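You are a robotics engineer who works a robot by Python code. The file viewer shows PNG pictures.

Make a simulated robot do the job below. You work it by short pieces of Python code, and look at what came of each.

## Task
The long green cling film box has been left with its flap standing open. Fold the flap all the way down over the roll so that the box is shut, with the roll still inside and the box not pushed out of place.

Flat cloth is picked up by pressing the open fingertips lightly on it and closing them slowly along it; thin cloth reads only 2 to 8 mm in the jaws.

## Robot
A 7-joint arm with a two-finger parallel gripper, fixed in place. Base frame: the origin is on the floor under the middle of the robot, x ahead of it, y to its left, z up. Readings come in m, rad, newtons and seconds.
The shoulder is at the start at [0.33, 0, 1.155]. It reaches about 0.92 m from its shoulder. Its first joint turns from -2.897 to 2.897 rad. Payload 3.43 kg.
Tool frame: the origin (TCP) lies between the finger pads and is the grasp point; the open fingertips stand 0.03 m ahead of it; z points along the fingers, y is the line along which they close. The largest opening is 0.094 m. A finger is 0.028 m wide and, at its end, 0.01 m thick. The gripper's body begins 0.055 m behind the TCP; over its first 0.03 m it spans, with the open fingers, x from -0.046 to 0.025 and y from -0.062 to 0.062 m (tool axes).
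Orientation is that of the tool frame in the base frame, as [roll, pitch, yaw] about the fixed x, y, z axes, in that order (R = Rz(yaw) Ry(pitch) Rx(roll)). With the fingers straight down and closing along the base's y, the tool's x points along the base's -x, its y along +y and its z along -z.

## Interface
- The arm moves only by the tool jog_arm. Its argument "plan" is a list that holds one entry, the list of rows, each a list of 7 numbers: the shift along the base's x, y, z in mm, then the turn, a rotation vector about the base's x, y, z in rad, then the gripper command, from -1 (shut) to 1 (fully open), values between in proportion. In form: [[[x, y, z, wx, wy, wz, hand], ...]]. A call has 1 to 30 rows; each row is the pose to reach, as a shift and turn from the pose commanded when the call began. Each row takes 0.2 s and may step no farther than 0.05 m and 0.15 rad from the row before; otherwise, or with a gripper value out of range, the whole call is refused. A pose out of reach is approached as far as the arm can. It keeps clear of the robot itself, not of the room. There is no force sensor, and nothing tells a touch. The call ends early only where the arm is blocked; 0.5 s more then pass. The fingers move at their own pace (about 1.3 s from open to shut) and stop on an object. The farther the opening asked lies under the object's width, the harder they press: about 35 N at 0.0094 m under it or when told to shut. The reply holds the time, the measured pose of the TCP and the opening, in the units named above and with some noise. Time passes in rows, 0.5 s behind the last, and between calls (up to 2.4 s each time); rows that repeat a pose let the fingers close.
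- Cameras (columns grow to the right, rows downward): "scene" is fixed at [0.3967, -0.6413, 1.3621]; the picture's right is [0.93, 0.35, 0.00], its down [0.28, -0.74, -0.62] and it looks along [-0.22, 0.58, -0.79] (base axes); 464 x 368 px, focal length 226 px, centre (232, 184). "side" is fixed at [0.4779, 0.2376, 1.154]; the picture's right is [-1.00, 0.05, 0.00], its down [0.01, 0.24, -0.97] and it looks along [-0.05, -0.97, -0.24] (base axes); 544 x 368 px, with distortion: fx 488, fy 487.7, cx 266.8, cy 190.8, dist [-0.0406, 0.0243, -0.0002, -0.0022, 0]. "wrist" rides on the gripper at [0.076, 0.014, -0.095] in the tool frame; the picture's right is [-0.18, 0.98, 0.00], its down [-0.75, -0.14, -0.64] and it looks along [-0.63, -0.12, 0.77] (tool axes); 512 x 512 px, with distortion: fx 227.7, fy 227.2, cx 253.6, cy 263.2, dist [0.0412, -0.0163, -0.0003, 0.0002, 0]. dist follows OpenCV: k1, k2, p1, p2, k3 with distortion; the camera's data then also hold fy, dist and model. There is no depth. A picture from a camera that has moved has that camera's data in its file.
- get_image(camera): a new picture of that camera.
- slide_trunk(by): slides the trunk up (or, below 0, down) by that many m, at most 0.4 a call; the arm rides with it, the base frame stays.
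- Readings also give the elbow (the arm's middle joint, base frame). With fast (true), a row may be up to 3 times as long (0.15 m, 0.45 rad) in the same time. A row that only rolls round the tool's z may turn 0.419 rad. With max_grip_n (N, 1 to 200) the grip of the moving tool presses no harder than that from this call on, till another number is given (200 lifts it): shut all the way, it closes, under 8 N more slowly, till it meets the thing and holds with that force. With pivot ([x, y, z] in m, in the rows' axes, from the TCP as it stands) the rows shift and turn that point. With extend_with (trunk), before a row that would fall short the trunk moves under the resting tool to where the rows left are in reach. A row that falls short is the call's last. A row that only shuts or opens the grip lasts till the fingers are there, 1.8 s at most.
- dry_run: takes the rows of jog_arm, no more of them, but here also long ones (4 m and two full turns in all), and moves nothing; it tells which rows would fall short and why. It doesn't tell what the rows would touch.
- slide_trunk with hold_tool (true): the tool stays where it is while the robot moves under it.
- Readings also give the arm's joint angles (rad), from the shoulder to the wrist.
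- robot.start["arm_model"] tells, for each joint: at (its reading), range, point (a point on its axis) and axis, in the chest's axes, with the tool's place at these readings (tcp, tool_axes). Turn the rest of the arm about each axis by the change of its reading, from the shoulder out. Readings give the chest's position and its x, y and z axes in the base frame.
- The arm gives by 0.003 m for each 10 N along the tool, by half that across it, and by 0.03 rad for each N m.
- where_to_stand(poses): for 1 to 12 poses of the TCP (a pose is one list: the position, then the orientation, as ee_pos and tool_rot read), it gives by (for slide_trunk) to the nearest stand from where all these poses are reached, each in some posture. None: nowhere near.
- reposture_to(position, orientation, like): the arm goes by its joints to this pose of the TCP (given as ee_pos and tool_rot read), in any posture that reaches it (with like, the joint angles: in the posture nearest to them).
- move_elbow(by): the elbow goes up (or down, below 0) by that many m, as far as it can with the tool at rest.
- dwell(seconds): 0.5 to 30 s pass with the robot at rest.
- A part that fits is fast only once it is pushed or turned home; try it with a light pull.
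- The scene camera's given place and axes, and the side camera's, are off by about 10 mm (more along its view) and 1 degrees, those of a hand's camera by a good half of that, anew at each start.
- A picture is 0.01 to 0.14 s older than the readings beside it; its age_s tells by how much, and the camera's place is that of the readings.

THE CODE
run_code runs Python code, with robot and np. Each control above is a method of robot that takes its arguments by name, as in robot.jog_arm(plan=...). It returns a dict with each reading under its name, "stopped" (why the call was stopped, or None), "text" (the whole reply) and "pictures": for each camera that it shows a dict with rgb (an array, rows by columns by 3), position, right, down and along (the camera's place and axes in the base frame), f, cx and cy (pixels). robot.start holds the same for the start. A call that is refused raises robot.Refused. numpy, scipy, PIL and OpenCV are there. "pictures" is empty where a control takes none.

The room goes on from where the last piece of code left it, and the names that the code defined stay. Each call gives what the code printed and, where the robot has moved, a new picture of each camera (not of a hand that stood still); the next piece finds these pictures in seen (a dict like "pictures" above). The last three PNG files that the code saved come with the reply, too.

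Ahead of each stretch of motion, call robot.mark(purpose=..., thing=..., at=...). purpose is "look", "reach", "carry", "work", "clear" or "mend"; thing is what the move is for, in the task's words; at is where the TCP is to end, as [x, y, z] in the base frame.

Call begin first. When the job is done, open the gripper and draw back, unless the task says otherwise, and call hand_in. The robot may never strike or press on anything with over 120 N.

Request:
begin()

```text
The code runs in /workdir/runs/start0.
clock: 0.0
ee_pos: [0.1084, -0.4611, 1.0232]
tool_rot: [-3.141, 0.0, -3.141]
gripper_width: 0.0941
joint angles: [1.302, 1.368, 1.11, 1.52, -1.321, -2.011, -2.719]
elbow: [0.3957, -0.362, 1.0952]
trunk travel left (down, up): [-0.35, 0.26]
chest position: [0.3307, 0.0002, 1.1537]
chest axes: [[1.0, 0.0002, -0.0001], [-0.0002, 1.0, 0.0001], [0.0001, -0.0001, 1.0]]
at 0 s; pictures: scene, wrist, side
```

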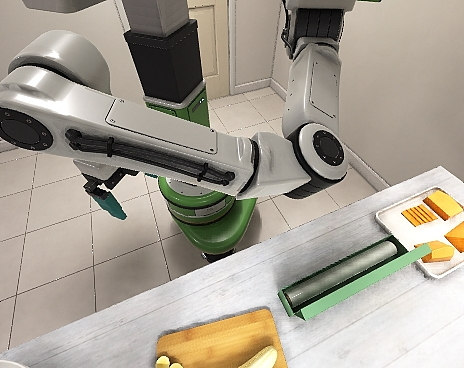

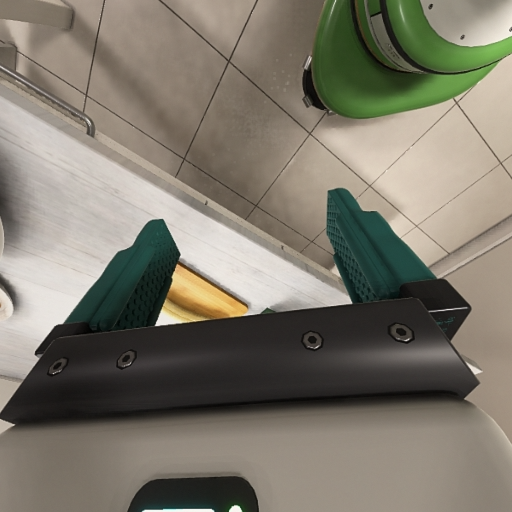

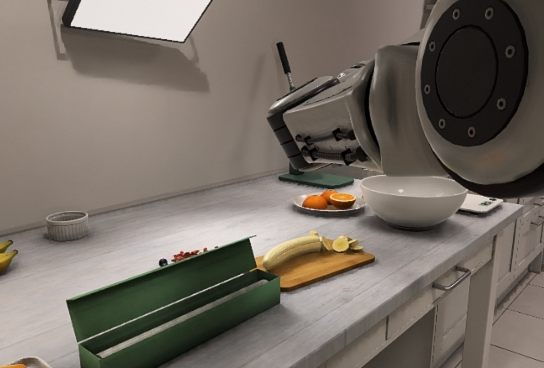

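```python
import numpy as np, cv2
from PIL import Image
S=robot.start
print([k for k in S])
for k,p in S['pictures'].items():
    print(k,{a:(b if a!='rgb' else b.shape) for a,b in p.items()})
print(S['arm_model'])
def up(rgb,box,s,name):
    im=Image.fromarray(rgb).crop(box); im=im.resize((im.width*s,im.height*s),Image.BICUBIC); im.save(name)
up(S['pictures']['scene']['rgb'],(260,190,464,340),6,'a.png')
up(S['pictures']['side']['rgb'],(40,210,310,368),5,'b.png')
```

```text
['stopped', 'text', 'clock', 'ee_pos', 'tool_rot', 'gripper_width', 'joint angles', 'elbow', 'trunk travel left (down, up)', 'chest position', 'chest axes', 'pictures', 'arm_model']
scene {'position': array([ 0.3967, -0.6413,  1.3621]), 'right': array([0.9349, 0.3549, 0.    ]), 'down': array([ 0.2796, -0.7366, -0.6159]), 'along': array([-0.2186,  0.5758, -0.7878]), 'f': 225.6, 'cx': 232.0, 'cy': 184.0, 'age_s': 0.097, 'rgb': (368, 464, 3)}
wrist {'position': array([ 0.0317, -0.4465,  1.1178]), 'right': array([0.1835, 0.983 , 0.0014]), 'down': array([ 0.7548, -0.1419,  0.6405]), 'along': array([ 0.6298, -0.1164, -0.768 ]), 'f': 227.7, 'cx': 253.6, 'cy': 263.2, 'fy': 227.2, 'dist': array([ 0.0412, -0.0163, -0.0003,  0.0002,  0.    ]), 'model': 'radial', 'age_s': 0.046, 'rgb': (512, 512, 3)}
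side {'position': array([0.4779, 0.2376, 1.154 ]), 'right': array([-0.9986,  0.0522,  0.    ]), 'down': array([ 0.0124,  0.2373, -0.9713]), 'along': array([-0.0507, -0.97  , -0.2377]), 'f': 488.0, 'cx': 266.8, 'cy': 190.8, 'fy': 487.7, 'dist': array([-0.0406,  0.0243, -0.0002, -0.0022,  0.    ]), 'model': 'radial', 'age_s': 0.115, 'rgb': (368, 544, 3)}
{'at': [1.30219, 1.36781, 1.10933, 1.52001, -1.32139, -2.00992, -2.7187], 'range': [[-2.86234, 2.86234], [-1.15192, 2.16421], [-2.56563, 2.56563], [0.03491, 2.56563], [-2.86234, 2.86234], [-2.00713, 2.00713], [-3.00197, 3.00197]], 'point': [[-0.0001, 0.0001, 0.1002], [-0.0001, 0.0001, 0.0002], [0.0289, -0.105, -0.0222], [0.0649, -0.3624, -0.0581], [-0.0107, -0.4363, -0.0217], [-0.2218, -0.4605, 0.0734], [-0.2219, -0.4605, 0.0034]], 'axis': [[0.0001, -0.0001, -1.0], [-0.9642, -0.2653, 0.0], [0.2599, -0.9444, -0.2014], [-0.4771, 0.0557, -0.8771], [-0.8253, -0.3716, 0.4253], [-0.4106, 0.9118, 0.0], [0.0, -0.0001, -1.0]], 'slides': [False, False, False, False, False, False, False], 'tcp': [-0.2219, -0.4605, -0.1316], 'tool_axes': [[-1.0, -0.0002, 0.0], [-0.0002, 1.0, -0.0001], [0.0, -0.0001, -1.0]]}
at 0 s; pictures: a.png, b.png
```

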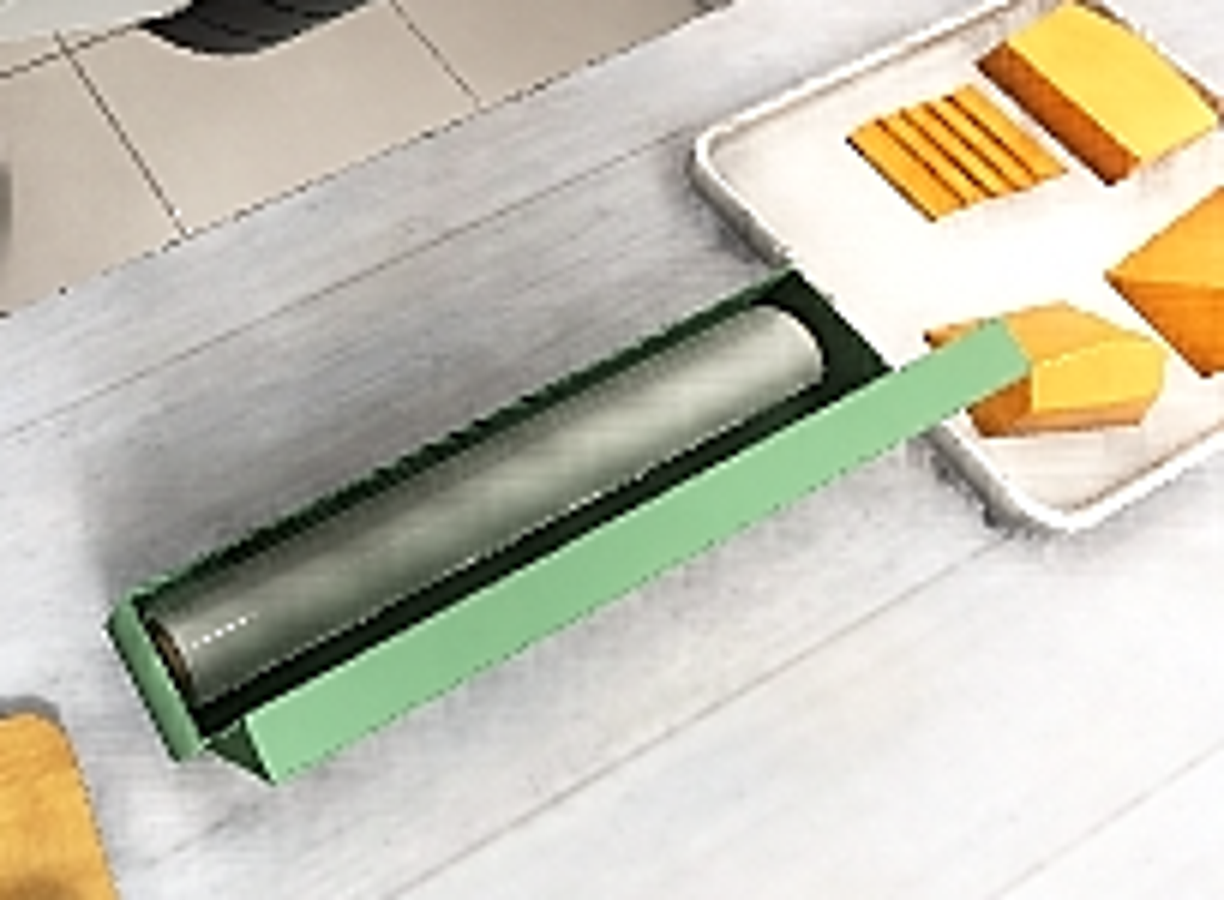

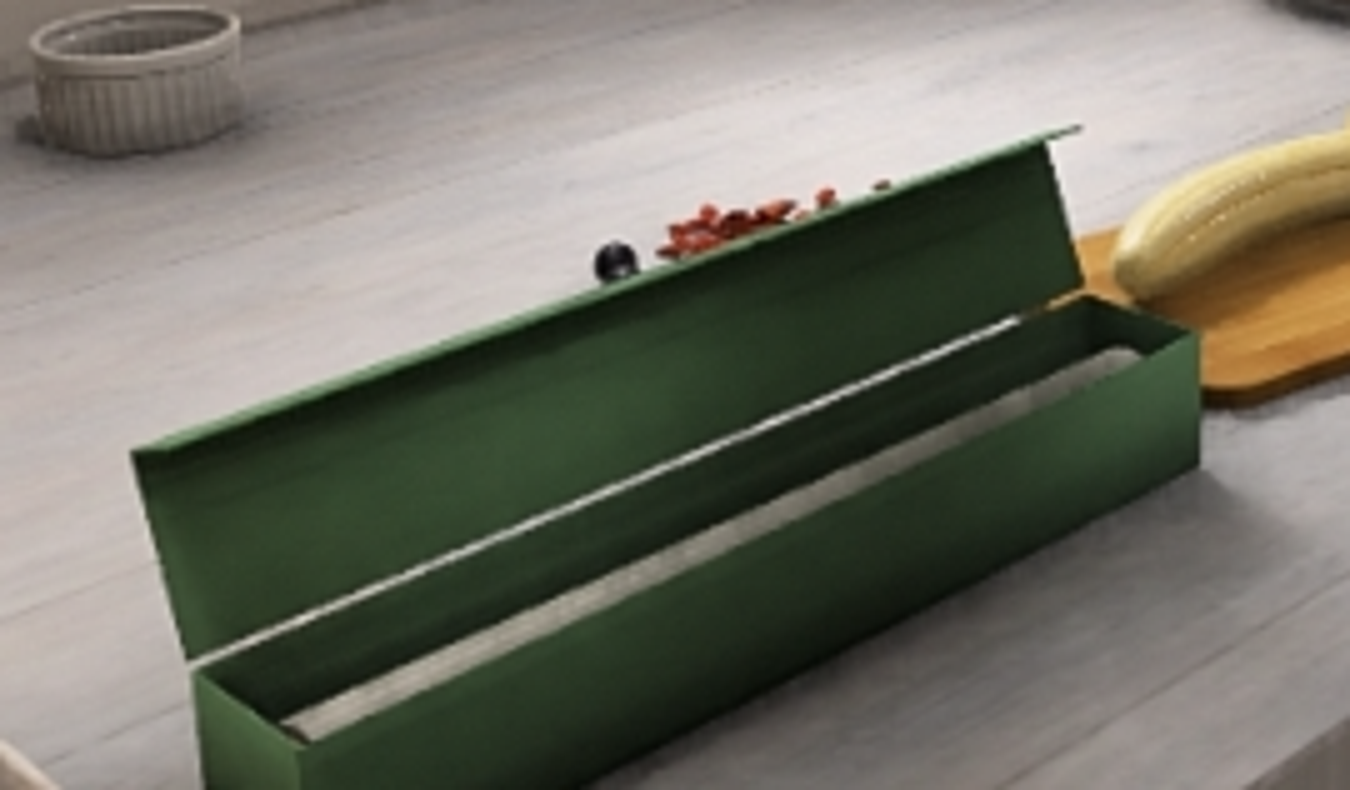

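```python
def ray(p,uv):
    K=np.array([[p['f'],0,p['cx']],[0,p.get('fy',p['f']),p['cy']],[0,0,1]])
    d=np.array(p.get('dist',np.zeros(5)),float)
    x,y=cv2.undistortPoints(np.array([[uv]],float),K,d)[0,0]
    v=x*np.array(p['right'])+y*np.array(p['down'])+np.array(p['along'])
    return np.array(p['position']),v/np.linalg.norm(v)
def proj(p,X):
    X=np.atleast_2d(X)-np.array(p['position'])
    c=np.stack([X@p['right'],X@p['down'],X@p['along']],1)
    K=np.array([[p['f'],0,p['cx']],[0,p.get('fy',p['f']),p['cy']],[0,0,1]])
    d=np.array(p.get('dist',np.zeros(5)),float)
    return cv2.projectPoints(c,np.zeros(3),np.zeros(3),K,d)[0][:,0]
def tri(rs):
    A=np.zeros((3,3));b=np.zeros(3)
    for o,v in rs:
        M=np.eye(3)-np.outer(v,v);A+=M;b+=M@o
    X=np.linalg.solve(A,b)
    return X,[np.linalg.norm(np.cross(X-o,v)) for o,v in rs]
sc=S['pictures']['scene'];sd=S['pictures']['side']
A=lambda u,v:(260+u/6-.5,190+v/6-.5)
B=lambda u,v:(40+u/5-.5,210+v/5-.5)
pts={'foldL':(A(272,783),B(1045,140)),'lipL':(A(243,715),B(1082,127)),'foldR':(A(1032,368),B(132,453)),'lipR':(A(1000,318),B(170,450)),
'frontL':(A(128,597),B(1198,332)),'rearL':(A(203,742),B(1088,295)),'frontR':(A(795,268),B(302,750)),'rearR':(A(893,372),B(195,675)),'botFL':(A(108,627),B(1200,463))}
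P={}
for k,(a,b) in pts.items():
    X,e=tri([ray(sc,a),ray(sd,b)]);P[k]=X;print(k,X.round(4),np.round(e,4))
```

```text
foldL [ 0.4837 -0.5397  0.8868] [0.016 0.016]
lipL [ 0.4711 -0.5265  0.8951] [0.0154 0.0154]
foldR [ 0.7105 -0.3231  0.8912] [0.0176 0.0176]
lipR [ 0.6973 -0.3111  0.8978] [0.0181 0.0181]
frontL [ 0.4362 -0.4884  0.8369] [0.0161 0.0161]
rearL [ 0.4704 -0.5248  0.8363] [0.0163 0.0163]
frontR [ 0.6617 -0.272   0.8389] [0.019 0.019]
rearR [ 0.6962 -0.3068  0.8386] [0.0182 0.0182]
botFL [ 0.4358 -0.4884  0.7909] [0.0167 0.0167]
at 0 s; pictures: none, as the robot has not moved
```

```python
from scipy.spatial.transform import Rotation as Rot
def Rm(rpy): return Rot.from_euler('xyz',rpy).as_matrix()
R0=Rm(S['tool_rot']);p0=np.array(S['ee_pos'])
ax=(P['rearR']-P['rearL']+P['frontR']-P['frontL']+P['foldR']-P['foldL']);ax[2]=0;ax/=np.linalg.norm(ax)
n=np.array([-ax[1],ax[0],0]);print(ax,n,np.degrees(np.arctan2(ax[1],ax[0])))
Rt=np.stack([n,ax,[0,0,-1]],1);print(np.linalg.det(Rt))
rv=Rot.from_matrix(Rt@R0.T).as_rotvec();print(rv)
H=(P['rearR']+P['rearL'])/2
def rows_to(dp,rv,N,g=1):
    out=[]
    for i in range(1,N+1):
        t=i/N;s=0.5*t+0.5*(3*t*t-2*t**3)
        out.append([*(dp*s*1000),*(rv*s),g])
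    return out
T1=np.array([0.53,-0.44,1.02])
r=rows_to(T1-p0,rv,13)
pre=H-0.05*n;pre[2]=0.9
end=H+0.03*n;end[2]=0.865
d=robot.dry_run(plan=[r+[[*((pre-p0)*1000),*rv,1],[*((end-p0)*1000),*rv,1]]]);print(d['text'])
e=Rot.from_matrix(Rt).as_euler('xyz')
print(robot.where_to_stand(poses=[[*T1,*e],[*pre,*e],[*end,*e]])['text'])
```

```text
[0.72136125 0.69255898 0.        ] [-0.69255898  0.72136125  0.        ] 43.83301732960118
1.0
[ 5.60328984e-04 -2.38613593e-04 -8.06358483e-01]
every row is in reach
by: 0.0
at 0 s; pictures: scene, wrist, side
```

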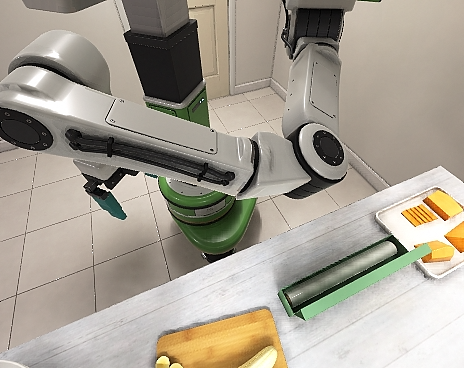

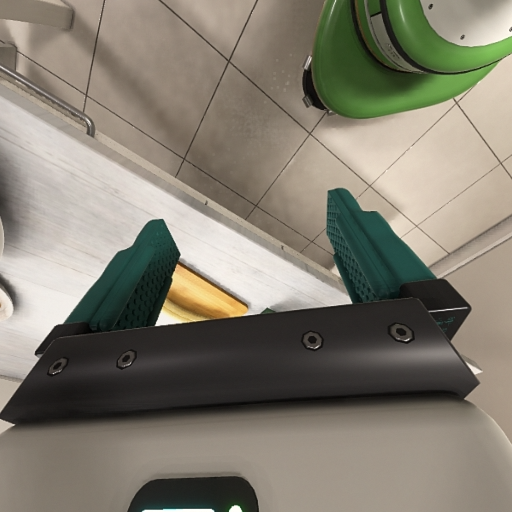

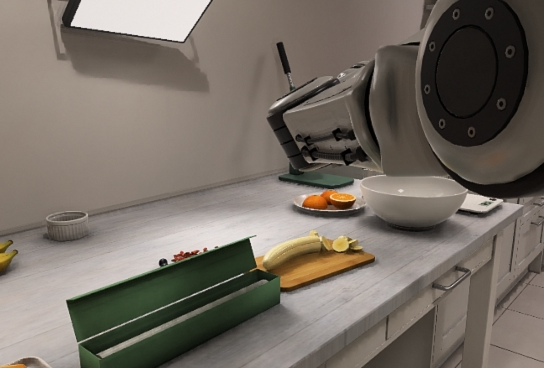

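```python
robot.mark(purpose='reach',thing='flap of the cling film box',at=T1.tolist())
o1=robot.jog_arm(plan=[r]);print(o1['text'])
```

```text
clock: 3.1
ee_pos: [0.5301, -0.4405, 1.0185]
tool_rot: [3.14, -0.004, 2.339]
gripper_width: 0.0941
joint angles: [0.304, 1.583, 1.414, 1.628, -1.593, -1.728, -1.133]
elbow: [0.6741, -0.147, 1.1731]
joints allow a turn about the tool's z of: [4.014, -1.92]
trunk travel left (down, up): [-0.35, 0.26]
chest position: [0.3301, 0.0001, 1.1613]
chest axes: [[1.0, -0.0001, -0.0002], [0.0001, 1.0, 0.0001], [0.0002, -0.0001, 1.0]]
at 3 s; pictures: scene, wrist, side
```

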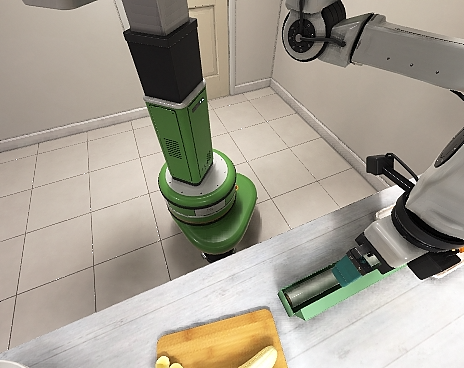

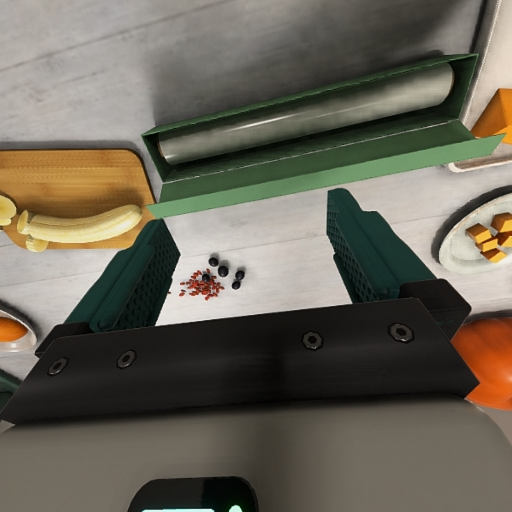

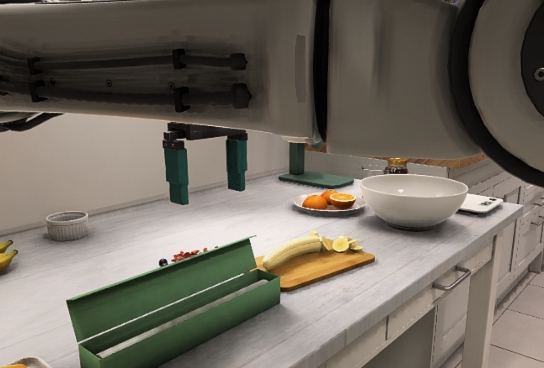

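```python
V1=dict(seen)
w1=V1['wrist'];print({a:b for a,b in w1.items() if a!='rgb'})
def fing(o,z=0.03):
    R=Rm(o['tool_rot']);p=np.array(o['ee_pos']);g=o['gripper_width']/2
    return {(sx,sy,k):p+R@np.array([sx*0.014,sy*(g+k*0.01),z]) for sy in(-1,1) for sx in (-1,1) for k in (0,1)}
def upm(p,box,s,name,X=None,gam=1.0):
    rgb=(255*(p['rgb']/255.)**gam).astype(np.uint8)
    im=Image.fromarray(rgb).crop(box); im=np.array(im.resize((im.width*s,im.height*s),Image.BICUBIC))
    if X is not None:
        for u,v in proj(p,np.array(X)):
            cv2.circle(im,(int((u+.5-box[0])*s),int((v+.5-box[1])*s)),3,(255,0,0),-1)
    Image.fromarray(im).save(name)
F=list(fing(o1).values())
upm(w1,(125,110,245,250),8,'a.png',F+list(P.values()),0.7)
upm(w1,(400,35,512,175),8,'b.png',F+list(P.values()),0.7)
upm(V1['side'],(150,120,270,220),9,'c.png',F,0.7)
```

```text
{'position': array([ 0.4866, -0.3761,  1.1149]), 'right': array([ 0.8348,  0.5504, -0.0013]), 'down': array([ 0.4232, -0.6405,  0.6409]), 'along': array([ 0.3519, -0.5356, -0.7677]), 'f': 227.7, 'cx': 253.6, 'cy': 263.2, 'fy': 227.2, 'dist': array([ 0.0412, -0.0163, -0.0003,  0.0002,  0.    ]), 'model': 'radial', 'age_s': 0.025}
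at 3 s; pictures: a.png, b.png, c.png
```

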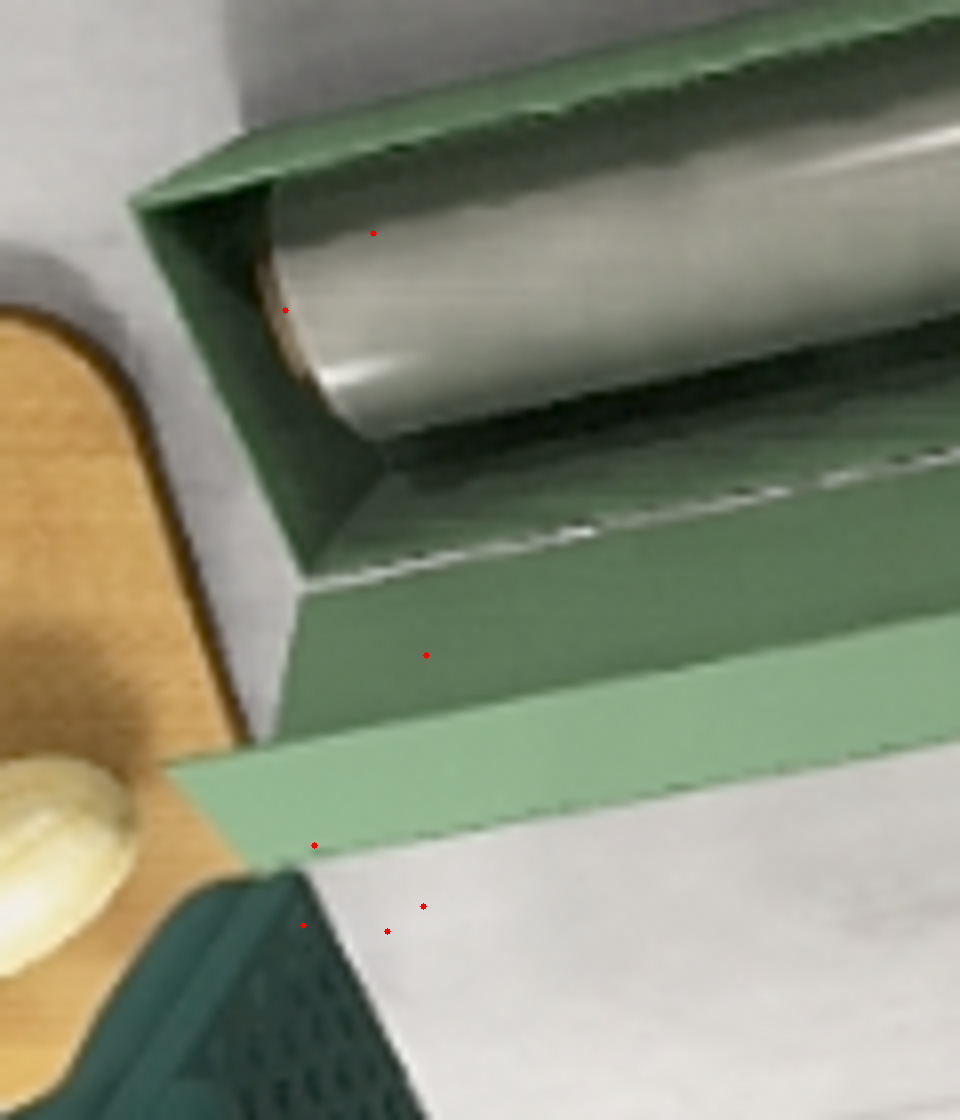

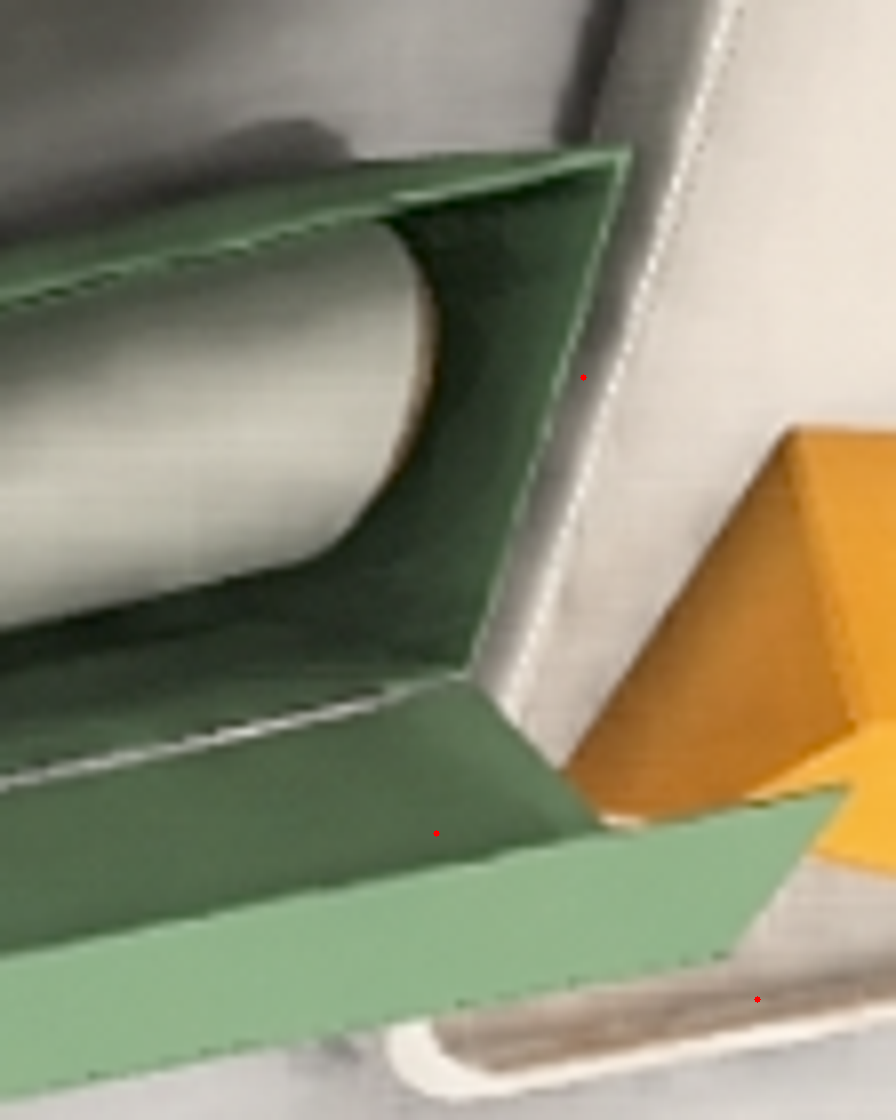

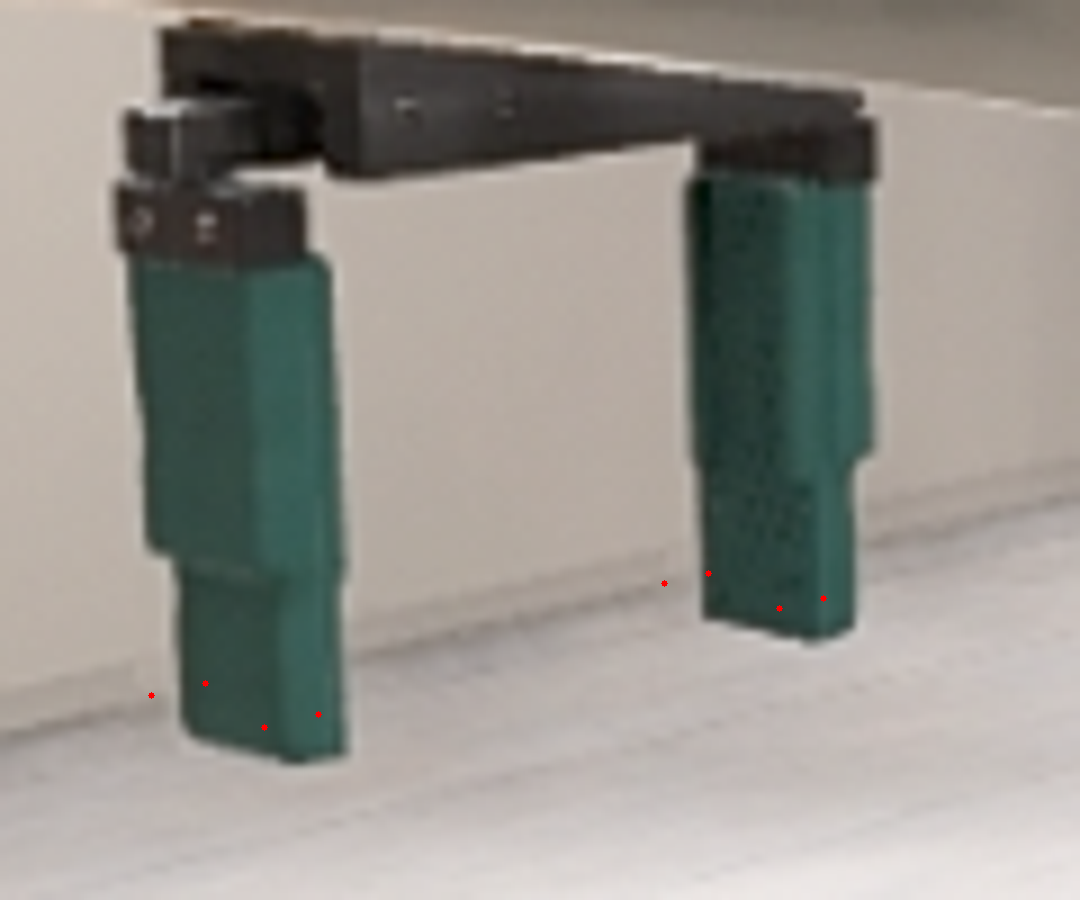

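```python
upm(V1['scene'],(320,240,390,300),14,'a.png',F,0.7)
upm(S['pictures']['scene'],(85,175,145,235),14,'b.png',list(fing(S).values()),0.7)
upm(S['pictures']['wrist'],(120,170,400,290),5,'c.png',list(fing(S).values()),0.6)
for k,v in fing(o1).items(): print(k,proj(V1['scene'],v).round(1),proj(V1['side'],v).round(1),proj(w1,v).round(1))
for k,v in fing(S).items(): print(k,proj(sc,v).round(1))
```

```text
(-1, -1, 0) [[330.7 274. ]] [[223.3 184.3]] [[193.3 257.1]]
(-1, -1, 1) [[325.6 276.5]] [[228.2 183.2]] [[179.8 259. ]]
(1, -1, 0) [[320.  258.1]] [[236.1 187.1]] [[177.4 222.8]]
(1, -1, 1) [[315.  260.4]] [[241. 186.]] [[162.4 225.2]]
(-1, 1, 0) [[375.7 251.4]] [[172.3 195.5]] [[329.7 236.6]]
(-1, 1, 1) [[380.1 249.2]] [[166.3 196.8]] [[345.6 234.1]]
(1, 1, 0) [[363.8 237.3]] [[184.9 198.9]] [[331.2 196.4]]
(1, 1, 1) [[368.1 235.2]] [[178.9 200.3]] [[349.4 193.2]]
(-1, -1, 0) [[121.5 211.7]]
(-1, -1, 1) [[118.1 216. ]]
(1, -1, 0) [[109.5 207.2]]
(1, -1, 1) [[106.  211.4]]
(-1, 1, 0) [[149.6 176.1]]
(-1, 1, 1) [[152.2 172.8]]
(1, 1, 0) [[138.5 172.6]]
(1, 1, 1) [[141.2 169.3]]
at 3 s; pictures: a.png, b.png, c.png
```

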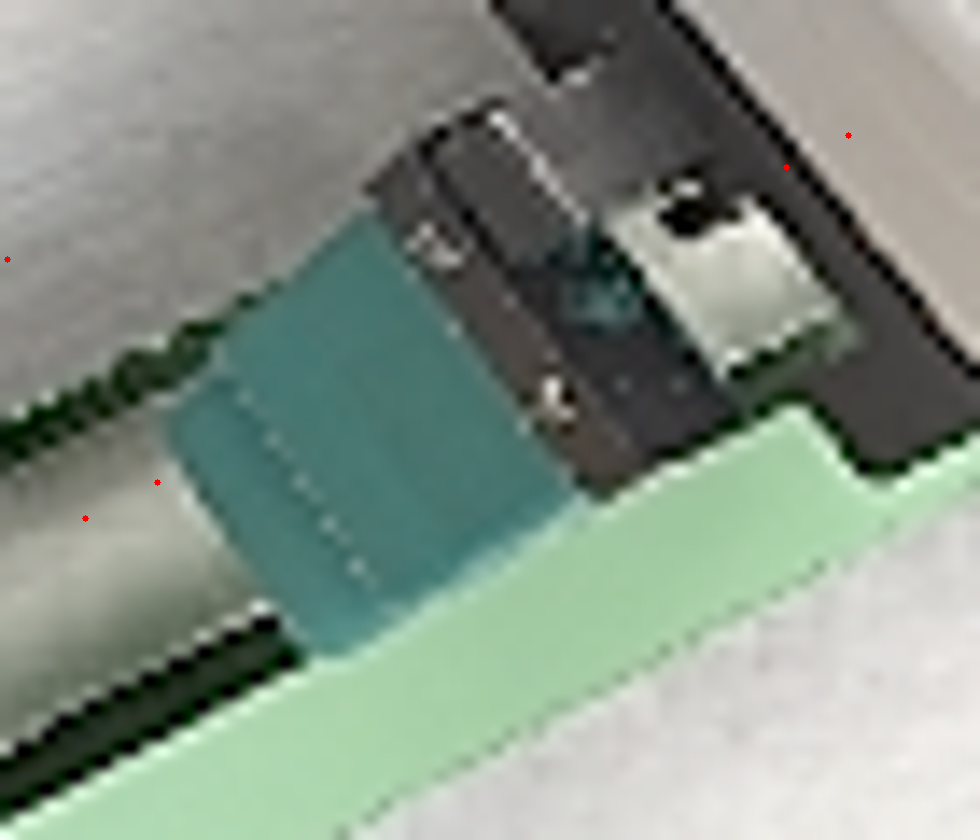

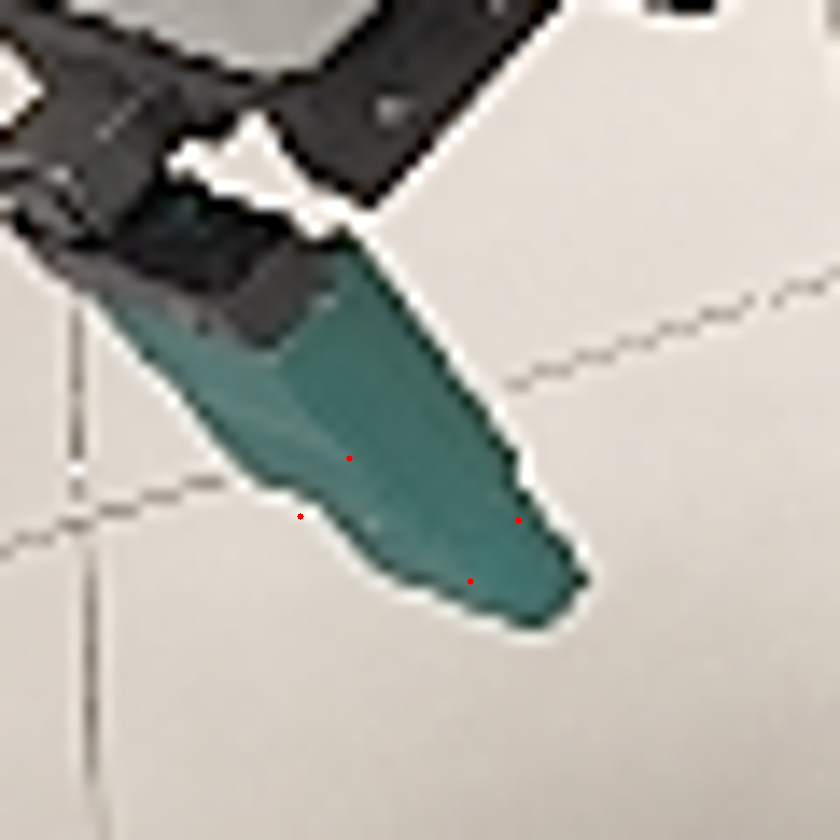

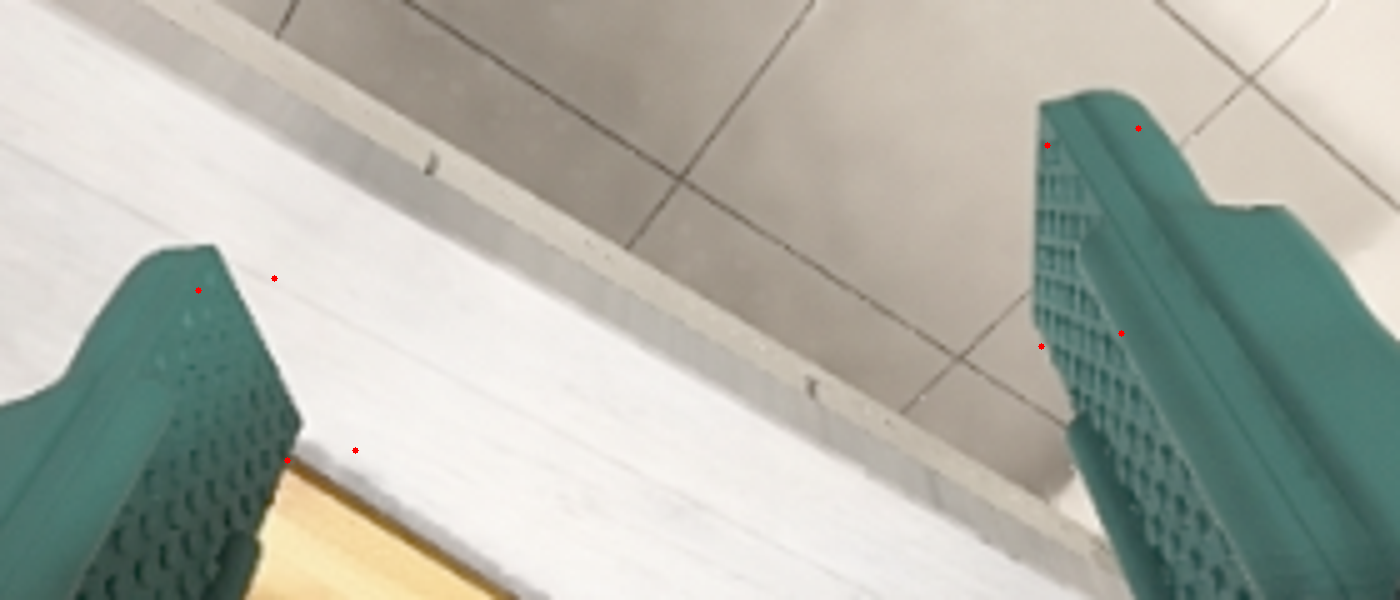

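```python
from scipy.optimize import least_squares
def C(o,s): return lambda u,v:(o[0]+u/s-.5,o[1]+v/s-.5)
obs=[] # (camname,pic,kind,key,uv,sigma)
def addf(cam,pic,o,c,d,sg):
    F=fing(o)
    for k,uv in d.items(): obs.append((cam,pic,'f',F[k],c(*uv),sg))
def addb(cam,pic,c,d,sg,st=0):
    for k,uv in d.items(): obs.append((cam,pic,'b',(k,st),c(*uv),sg))
addf('wrist',S['pictures']['wrist'],S,C((120,170),5),{(1,-1,0):(215,246),(-1,-1,0):(302,425),(1,1,0):(1040,102),(-1,1,0):(1033,322)},1.5)
addf('scene',sc,S,C((85,175),14),{(-1,-1,0):(590,578),(-1,-1,1):(540,632),(1,-1,1):(385,575)},0.8)
addf('scene',sc,o1,C((320,240),14),{(1,-1,1):(160,415),(-1,-1,1):(320,665)},0.8)
addf('side',sd,o1,C((150,120),9),{(-1,1,1):(182,733),(1,1,1):(292,765),(1,1,0):(348,754),(-1,-1,0):(703,617),(1,-1,0):(812,643),(1,-1,1):(856,632)},0.8)
addb('wrist',w1,C((125,110),8),{'frontL':(128,203),'botFL':(245,130),'rearL':(305,578),'lipL':(162,767),'foldL':(255,875)},0.7)
addb('wrist',w1,C((400,35),8),{'frontR':(632,148),'rearR':(470,668),'lipR':(853,785),'foldR':(732,955)},0.7)
for k,(a,b) in pts.items():
    obs.append(('scene',sc,'b',(k,0),a,0.7));obs.append(('side',sd,'b',(k,0),b,0.7))
def box(q,ang=None):
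    x,y,z,yaw,L,W,Hh,Fl,th,lw,gap=q[:11]
    if ang is not None: th=ang
    a=np.array([np.cos(yaw),np.sin(yaw),0]);nn=np.array([-a[1],a[0],0]);Z=np.array([0,0,1.]);c=np.array([x,y,z])
    f=np.cos(th)*nn+np.sin(th)*Z;l=np.sin(th)*nn-np.cos(th)*Z
    D={}
    for s,t in((-1,'L'),(1,'R')):
        r=c+s*L/2*a
        D['rear'+t]=r;D['front'+t]=r+W*nn;D['botF'+t]=r+W*nn-Hh*Z;D['botB'+t]=r-Hh*Z
        D['fold'+t]=r+gap*Z+Fl*f;D['lip'+t]=D['fold'+t]+lw*l
    return D
def corr(p,e):
    M=np.stack([p['right'],p['down'],p['along']],1);M2=M@Rot.from_rotvec(e[3:]).as_matrix()
    q=dict(p);q['position']=np.array(p['position'])+M@e[:3];q['right'],q['down'],q['along']=M2.T;return q
ci={'scene':0,'side':1,'wrist':2}
sig=np.array([[.008,.008,.015,.014,.014,.014]]*2+[[.005,.005,.007,.008,.008,.008]])
def res(x):
    E=x[11:29].reshape(3,6);D=box(x);out=[]
    for cam,pic,kind,key,uv,sg in obs:
        X=key if kind=='f' else D[key[0]]
        out+=list((proj(corr(pic,E[ci[cam]]),X)[0]-uv)/sg)
    return np.r_[out,(E/sig).ravel(),(x[10]-0.002)/0.001]
x0=np.r_[*H,0.765,0.313,0.05,0.047,0.053,1.94,0.02,0.002,np.zeros(18)]
sol=least_squares(res,x0,x_scale=0.01);x=sol.x
cov=np.linalg.inv(sol.jac.T@sol.jac)
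print(x[:11].round(4),np.sqrt(np.diag(cov))[:11].round(4),np.degrees(x[[3,8]]));print(x[11:].reshape(3,6).round(4));print(sol.cost,len(sol.fun))
for o,rr in zip(obs,sol.fun[:2*len(obs)].reshape(-1,2)): print(o[0],o[3] if o[2]=='b' else 'f',(rr*o[5]).round(1))
```

```text
[ 5.7080e-01 -4.1100e-01  8.4350e-01  7.8340e-01  3.1070e-01  4.8500e-02
  4.5000e-02  5.2700e-02  1.9454e+00  1.9000e-02  1.7000e-03] [0.0009 0.0011 0.0012 0.0033 0.0015 0.0005 0.0012 0.0011 0.0137 0.0005
 0.001 ] [ 44.88564009 111.46589391]
[[-0.0117 -0.0069  0.0184 -0.0023 -0.0156 -0.0036]
 [-0.007  -0.001   0.0089  0.0063  0.0016  0.0073]
 [ 0.0034  0.0015  0.0099 -0.002   0.0047 -0.0007]]
15.907358180247993 103
wrist f [-1.4  0.3]
wrist f [0.1 1.9]
wrist f [0.2 0.1]
wrist f [0.3 0.2]
scene f [ 0.6 -0.2]
scene f [0.7 0.5]
scene f [-0.8 -0.4]
scene f [-0.4 -0.1]
scene f [-0.1 -0.4]
side f [-0.3  0.4]
side f [0.4 0.4]
side f [0.2 0.1]
side f [-0.9  0.2]
side f [0.1 0.1]
side f [0.1 0.1]
wrist ('frontL', 0) [ 0.1 -0.2]
wrist ('botFL', 0) [-0.1  0.6]
wrist ('rearL', 0) [-0.1 -0. ]
wrist ('lipL', 0) [0.6 0. ]
wrist ('foldL', 0) [-0.1 -1. ]
wrist ('frontR', 0) [-0.3  0.1]
wrist ('rearR', 0) [0.2 0.1]
wrist ('lipR', 0) [0.7 0. ]
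wrist ('foldR', 0) [-0.7 -0.4]
scene ('foldL', 0) [0.3 0.2]
side ('foldL', 0) [-0.3 -0.9]
scene ('lipL', 0) [0.3 0.3]
side ('lipL', 0) [ 0.1 -0.1]
scene ('foldR', 0) [-0.  0.]
side ('foldR', 0) [0.4 0.1]
scene ('lipR', 0) [-0.  -0.4]
side ('lipR', 0) [-0.6 -0.3]
scene ('frontL', 0) [-0.5  0. ]
side ('frontL', 0) [0.5 0.3]
scene ('rearL', 0) [-0.2  0.2]
side ('rearL', 0) [ 0.  -0.1]
scene ('frontR', 0) [-0.2 -0.3]
side ('frontR', 0) [-0.1  0. ]
scene ('rearR', 0) [0.4 0.3]
side ('rearR', 0) [ 0.1 -0.3]
scene ('botFL', 0) [-0.3 -0. ]
side ('botFL', 0) [0.1 0.2]
at 3 s; pictures: none, as the robot has not moved
```

```python
def frame(x):
    a=np.array([np.cos(x[3]),np.sin(x[3]),0]);return x[:3].copy(),a,np.array([-a[1],a[0],0])
H,ax,n=frame(x);Z=np.array([0,0,1.])
Rt=np.stack([n,ax,-Z],1)
pc=np.array(o1['ee_pos']);Rc=Rot.from_rotvec(rv).as_matrix()@R0
pre=H-0.047*n+(0.041+0.03)*Z
rv2=Rot.from_matrix(Rt@Rc.T).as_rotvec();print(pre,rv2)
ctl=pre.copy();ctl[2]=1.015
rows=[];N=8
for i in range(1,N+1):
    t=i/N;s=0.4*t+0.6*(3*t*t-2*t**3)
    p=(1-s)**2*pc+2*s*(1-s)*ctl+s*s*pre
    rows.append([*((p-pc)*1000),*(rv2*min(1,1.5*s)),1]);print(((p-H)@n).round(4),(p[2]-0.03-H[2]).round(4))
print(robot.dry_run(plan=[rows])['text'])
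robot.mark(purpose='reach',thing='flap of the cling film box',at=pre.tolist())
o2=robot.jog_arm(plan=[rows]);print(o2['text'])
```

```text
[ 0.60399227 -0.44432865  0.91447706] [ 2.02790173e-20 -4.63844699e-22  1.83717329e-02]
-0.0001 0.1439
-0.0113 0.14
-0.0231 0.1314
-0.0333 0.1173
-0.0407 0.0981
-0.0449 0.0763
-0.0467 0.0557
-0.047 0.041
every row is in reach
clock: 5.2
ee_pos: [0.6032, -0.4429, 0.9142]
tool_rot: [3.141, -0.003, 2.354]
gripper_width: 0.0941
joint angles: [0.234, 1.419, 1.518, 1.489, -1.417, -1.611, -0.929]
elbow: [0.6753, -0.1209, 1.1121]
joints allow a turn about the tool's z of: [3.84, -2.094]
trunk travel left (down, up): [-0.357, 0.253]
chest position: [0.3304, -0.0, 1.1662]
chest axes: [[1.0, 0.0, -0.0002], [0.0, 1.0, 0.0001], [0.0002, -0.0001, 1.0]]
at 5 s; pictures: scene, wrist, side
```

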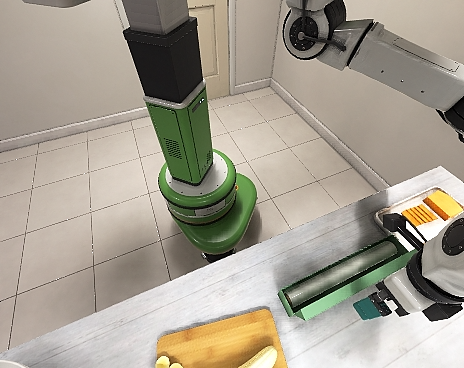

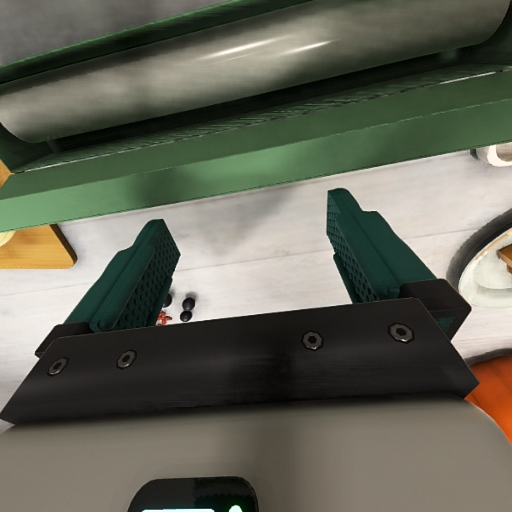

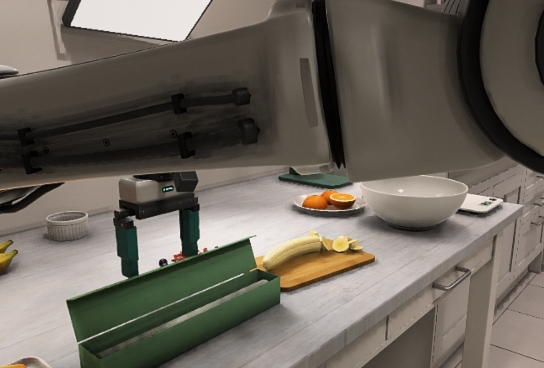

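```python
V2=dict(seen);E=x[11:29].reshape(3,6)
def overlay(cam,pic,boxpx,s,name,o,ang=None,gam=0.7):
    p=corr(pic,E[ci[cam]]);D=box(x,ang)
    rgb=(255*(pic['rgb']/255.)**gam).astype(np.uint8)
    im=Image.fromarray(rgb).crop(boxpx); im=np.array(im.resize((im.width*s,im.height*s),Image.BICUBIC))
    X=[]
    for k in('rear','front','fold','lip','botF'):
        X+=[D[k+'L']*(1-t)+D[k+'R']*t for t in np.linspace(0,1,13)]
    for XX,col in((X,(255,0,0)),(list(fing(o).values()),(255,255,0))):
        for u,v in proj(p,np.array(XX)):
            cv2.circle(im,(int((u+.5-boxpx[0])*s),int((v+.5-boxpx[1])*s)),2,col,-1)
    Image.fromarray(im).save(name)
overlay('wrist',V2['wrist'],(0,0,512,280),3,'a.png',o2)
overlay('side',V2['side'],(50,190,300,368),5,'b.png',o2)
overlay('scene',V2['scene'],(270,220,440,340),7,'c.png',o2)
```

```text
at 5 s; pictures: a.png, b.png, c.png
```

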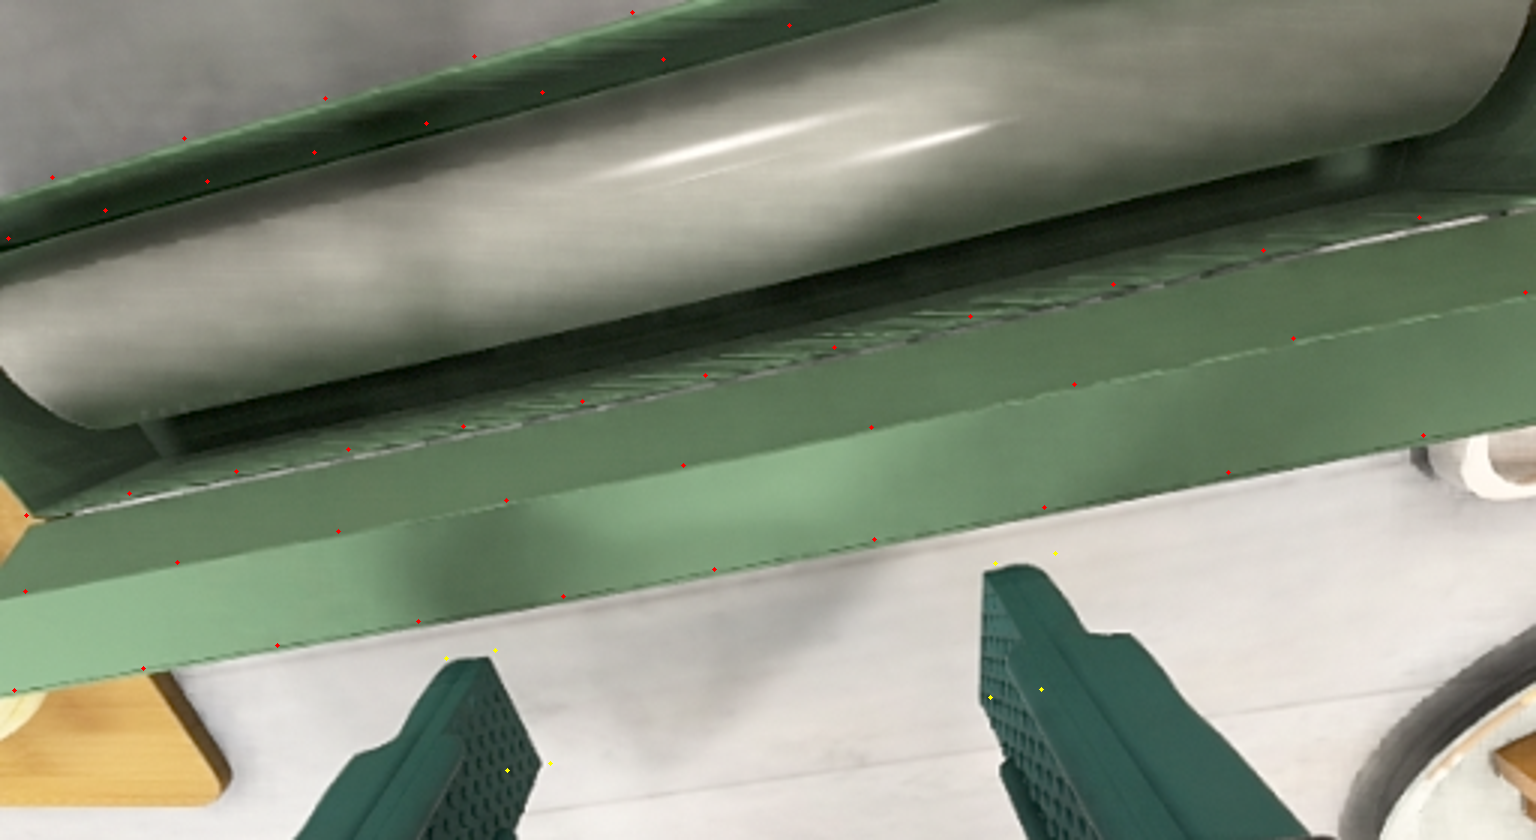

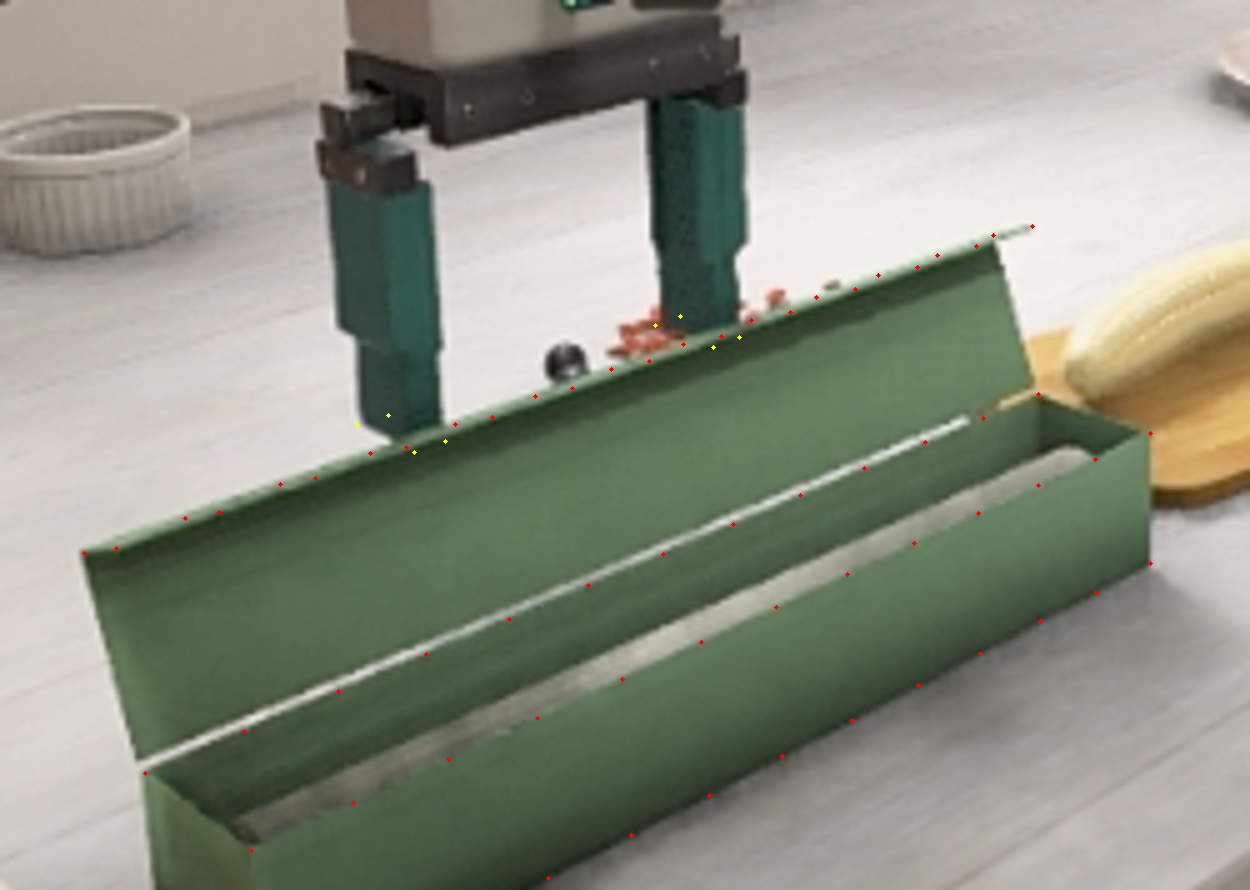

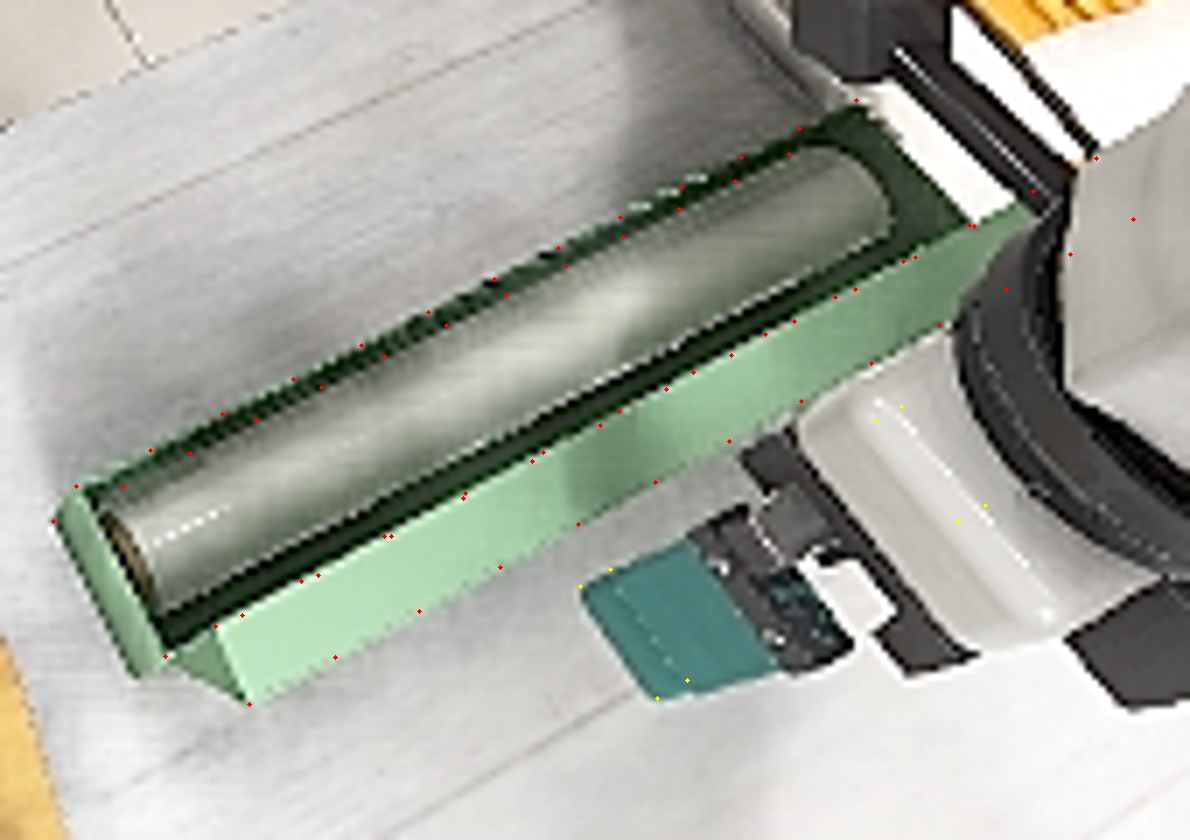

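```python
RAD=0.040
def tcp_at(th,rad=RAD):
    return H+(-0.001+rad*np.cos(th)-0.0135)*n+(0.0015+rad*np.sin(th)+0.03)*Z
pc=np.array(o2['ee_pos'])
up90=tcp_at(np.pi/2)
way=[pc+(up90-pc)*t for t in (0.2,0.47,0.74,1.0)]+[tcp_at(np.radians(80))]
rows=[[*((p-pc)*1000),0,0,0,1] for p in way]
robot.mark(purpose='work',thing='flap of the cling film box',at=way[-1].tolist())
o3=robot.jog_arm(plan=[rows]);print(o3['text'],way[-1]);cmd=way[-1]
V3={k:robot.get_image(camera=k)['pictures'][k] for k in('wrist','side','scene')}
overlay('wrist',V3['wrist'],(0,0,512,280),2,'a.png',o3,np.radians(80))
overlay('side',V3['side'],(50,190,300,368),5,'b.png',o3,np.radians(80))
```

```text
clock: 6.6
ee_pos: [0.5771, -0.4173, 0.9155]
tool_rot: [3.141, 0.0, 2.356]
gripper_width: 0.0941
joint angles: [0.185, 1.407, 1.522, 1.637, -1.408, -1.63, -1.028]
elbow: [0.6844, -0.1048, 1.1064]
joints allow a turn about the tool's z of: [4.014, -2.094]
trunk travel left (down, up): [-0.362, 0.248]
chest position: [0.3305, 0.0001, 1.1662]
chest axes: [[1.0, 0.0, -0.0002], [0.0, 1.0, 0.0], [0.0002, 0.0, 1.0]] [ 0.57615552 -0.41638055  0.91436937]
at 7 s; pictures: scene, wrist, side, a.png, b.png
```

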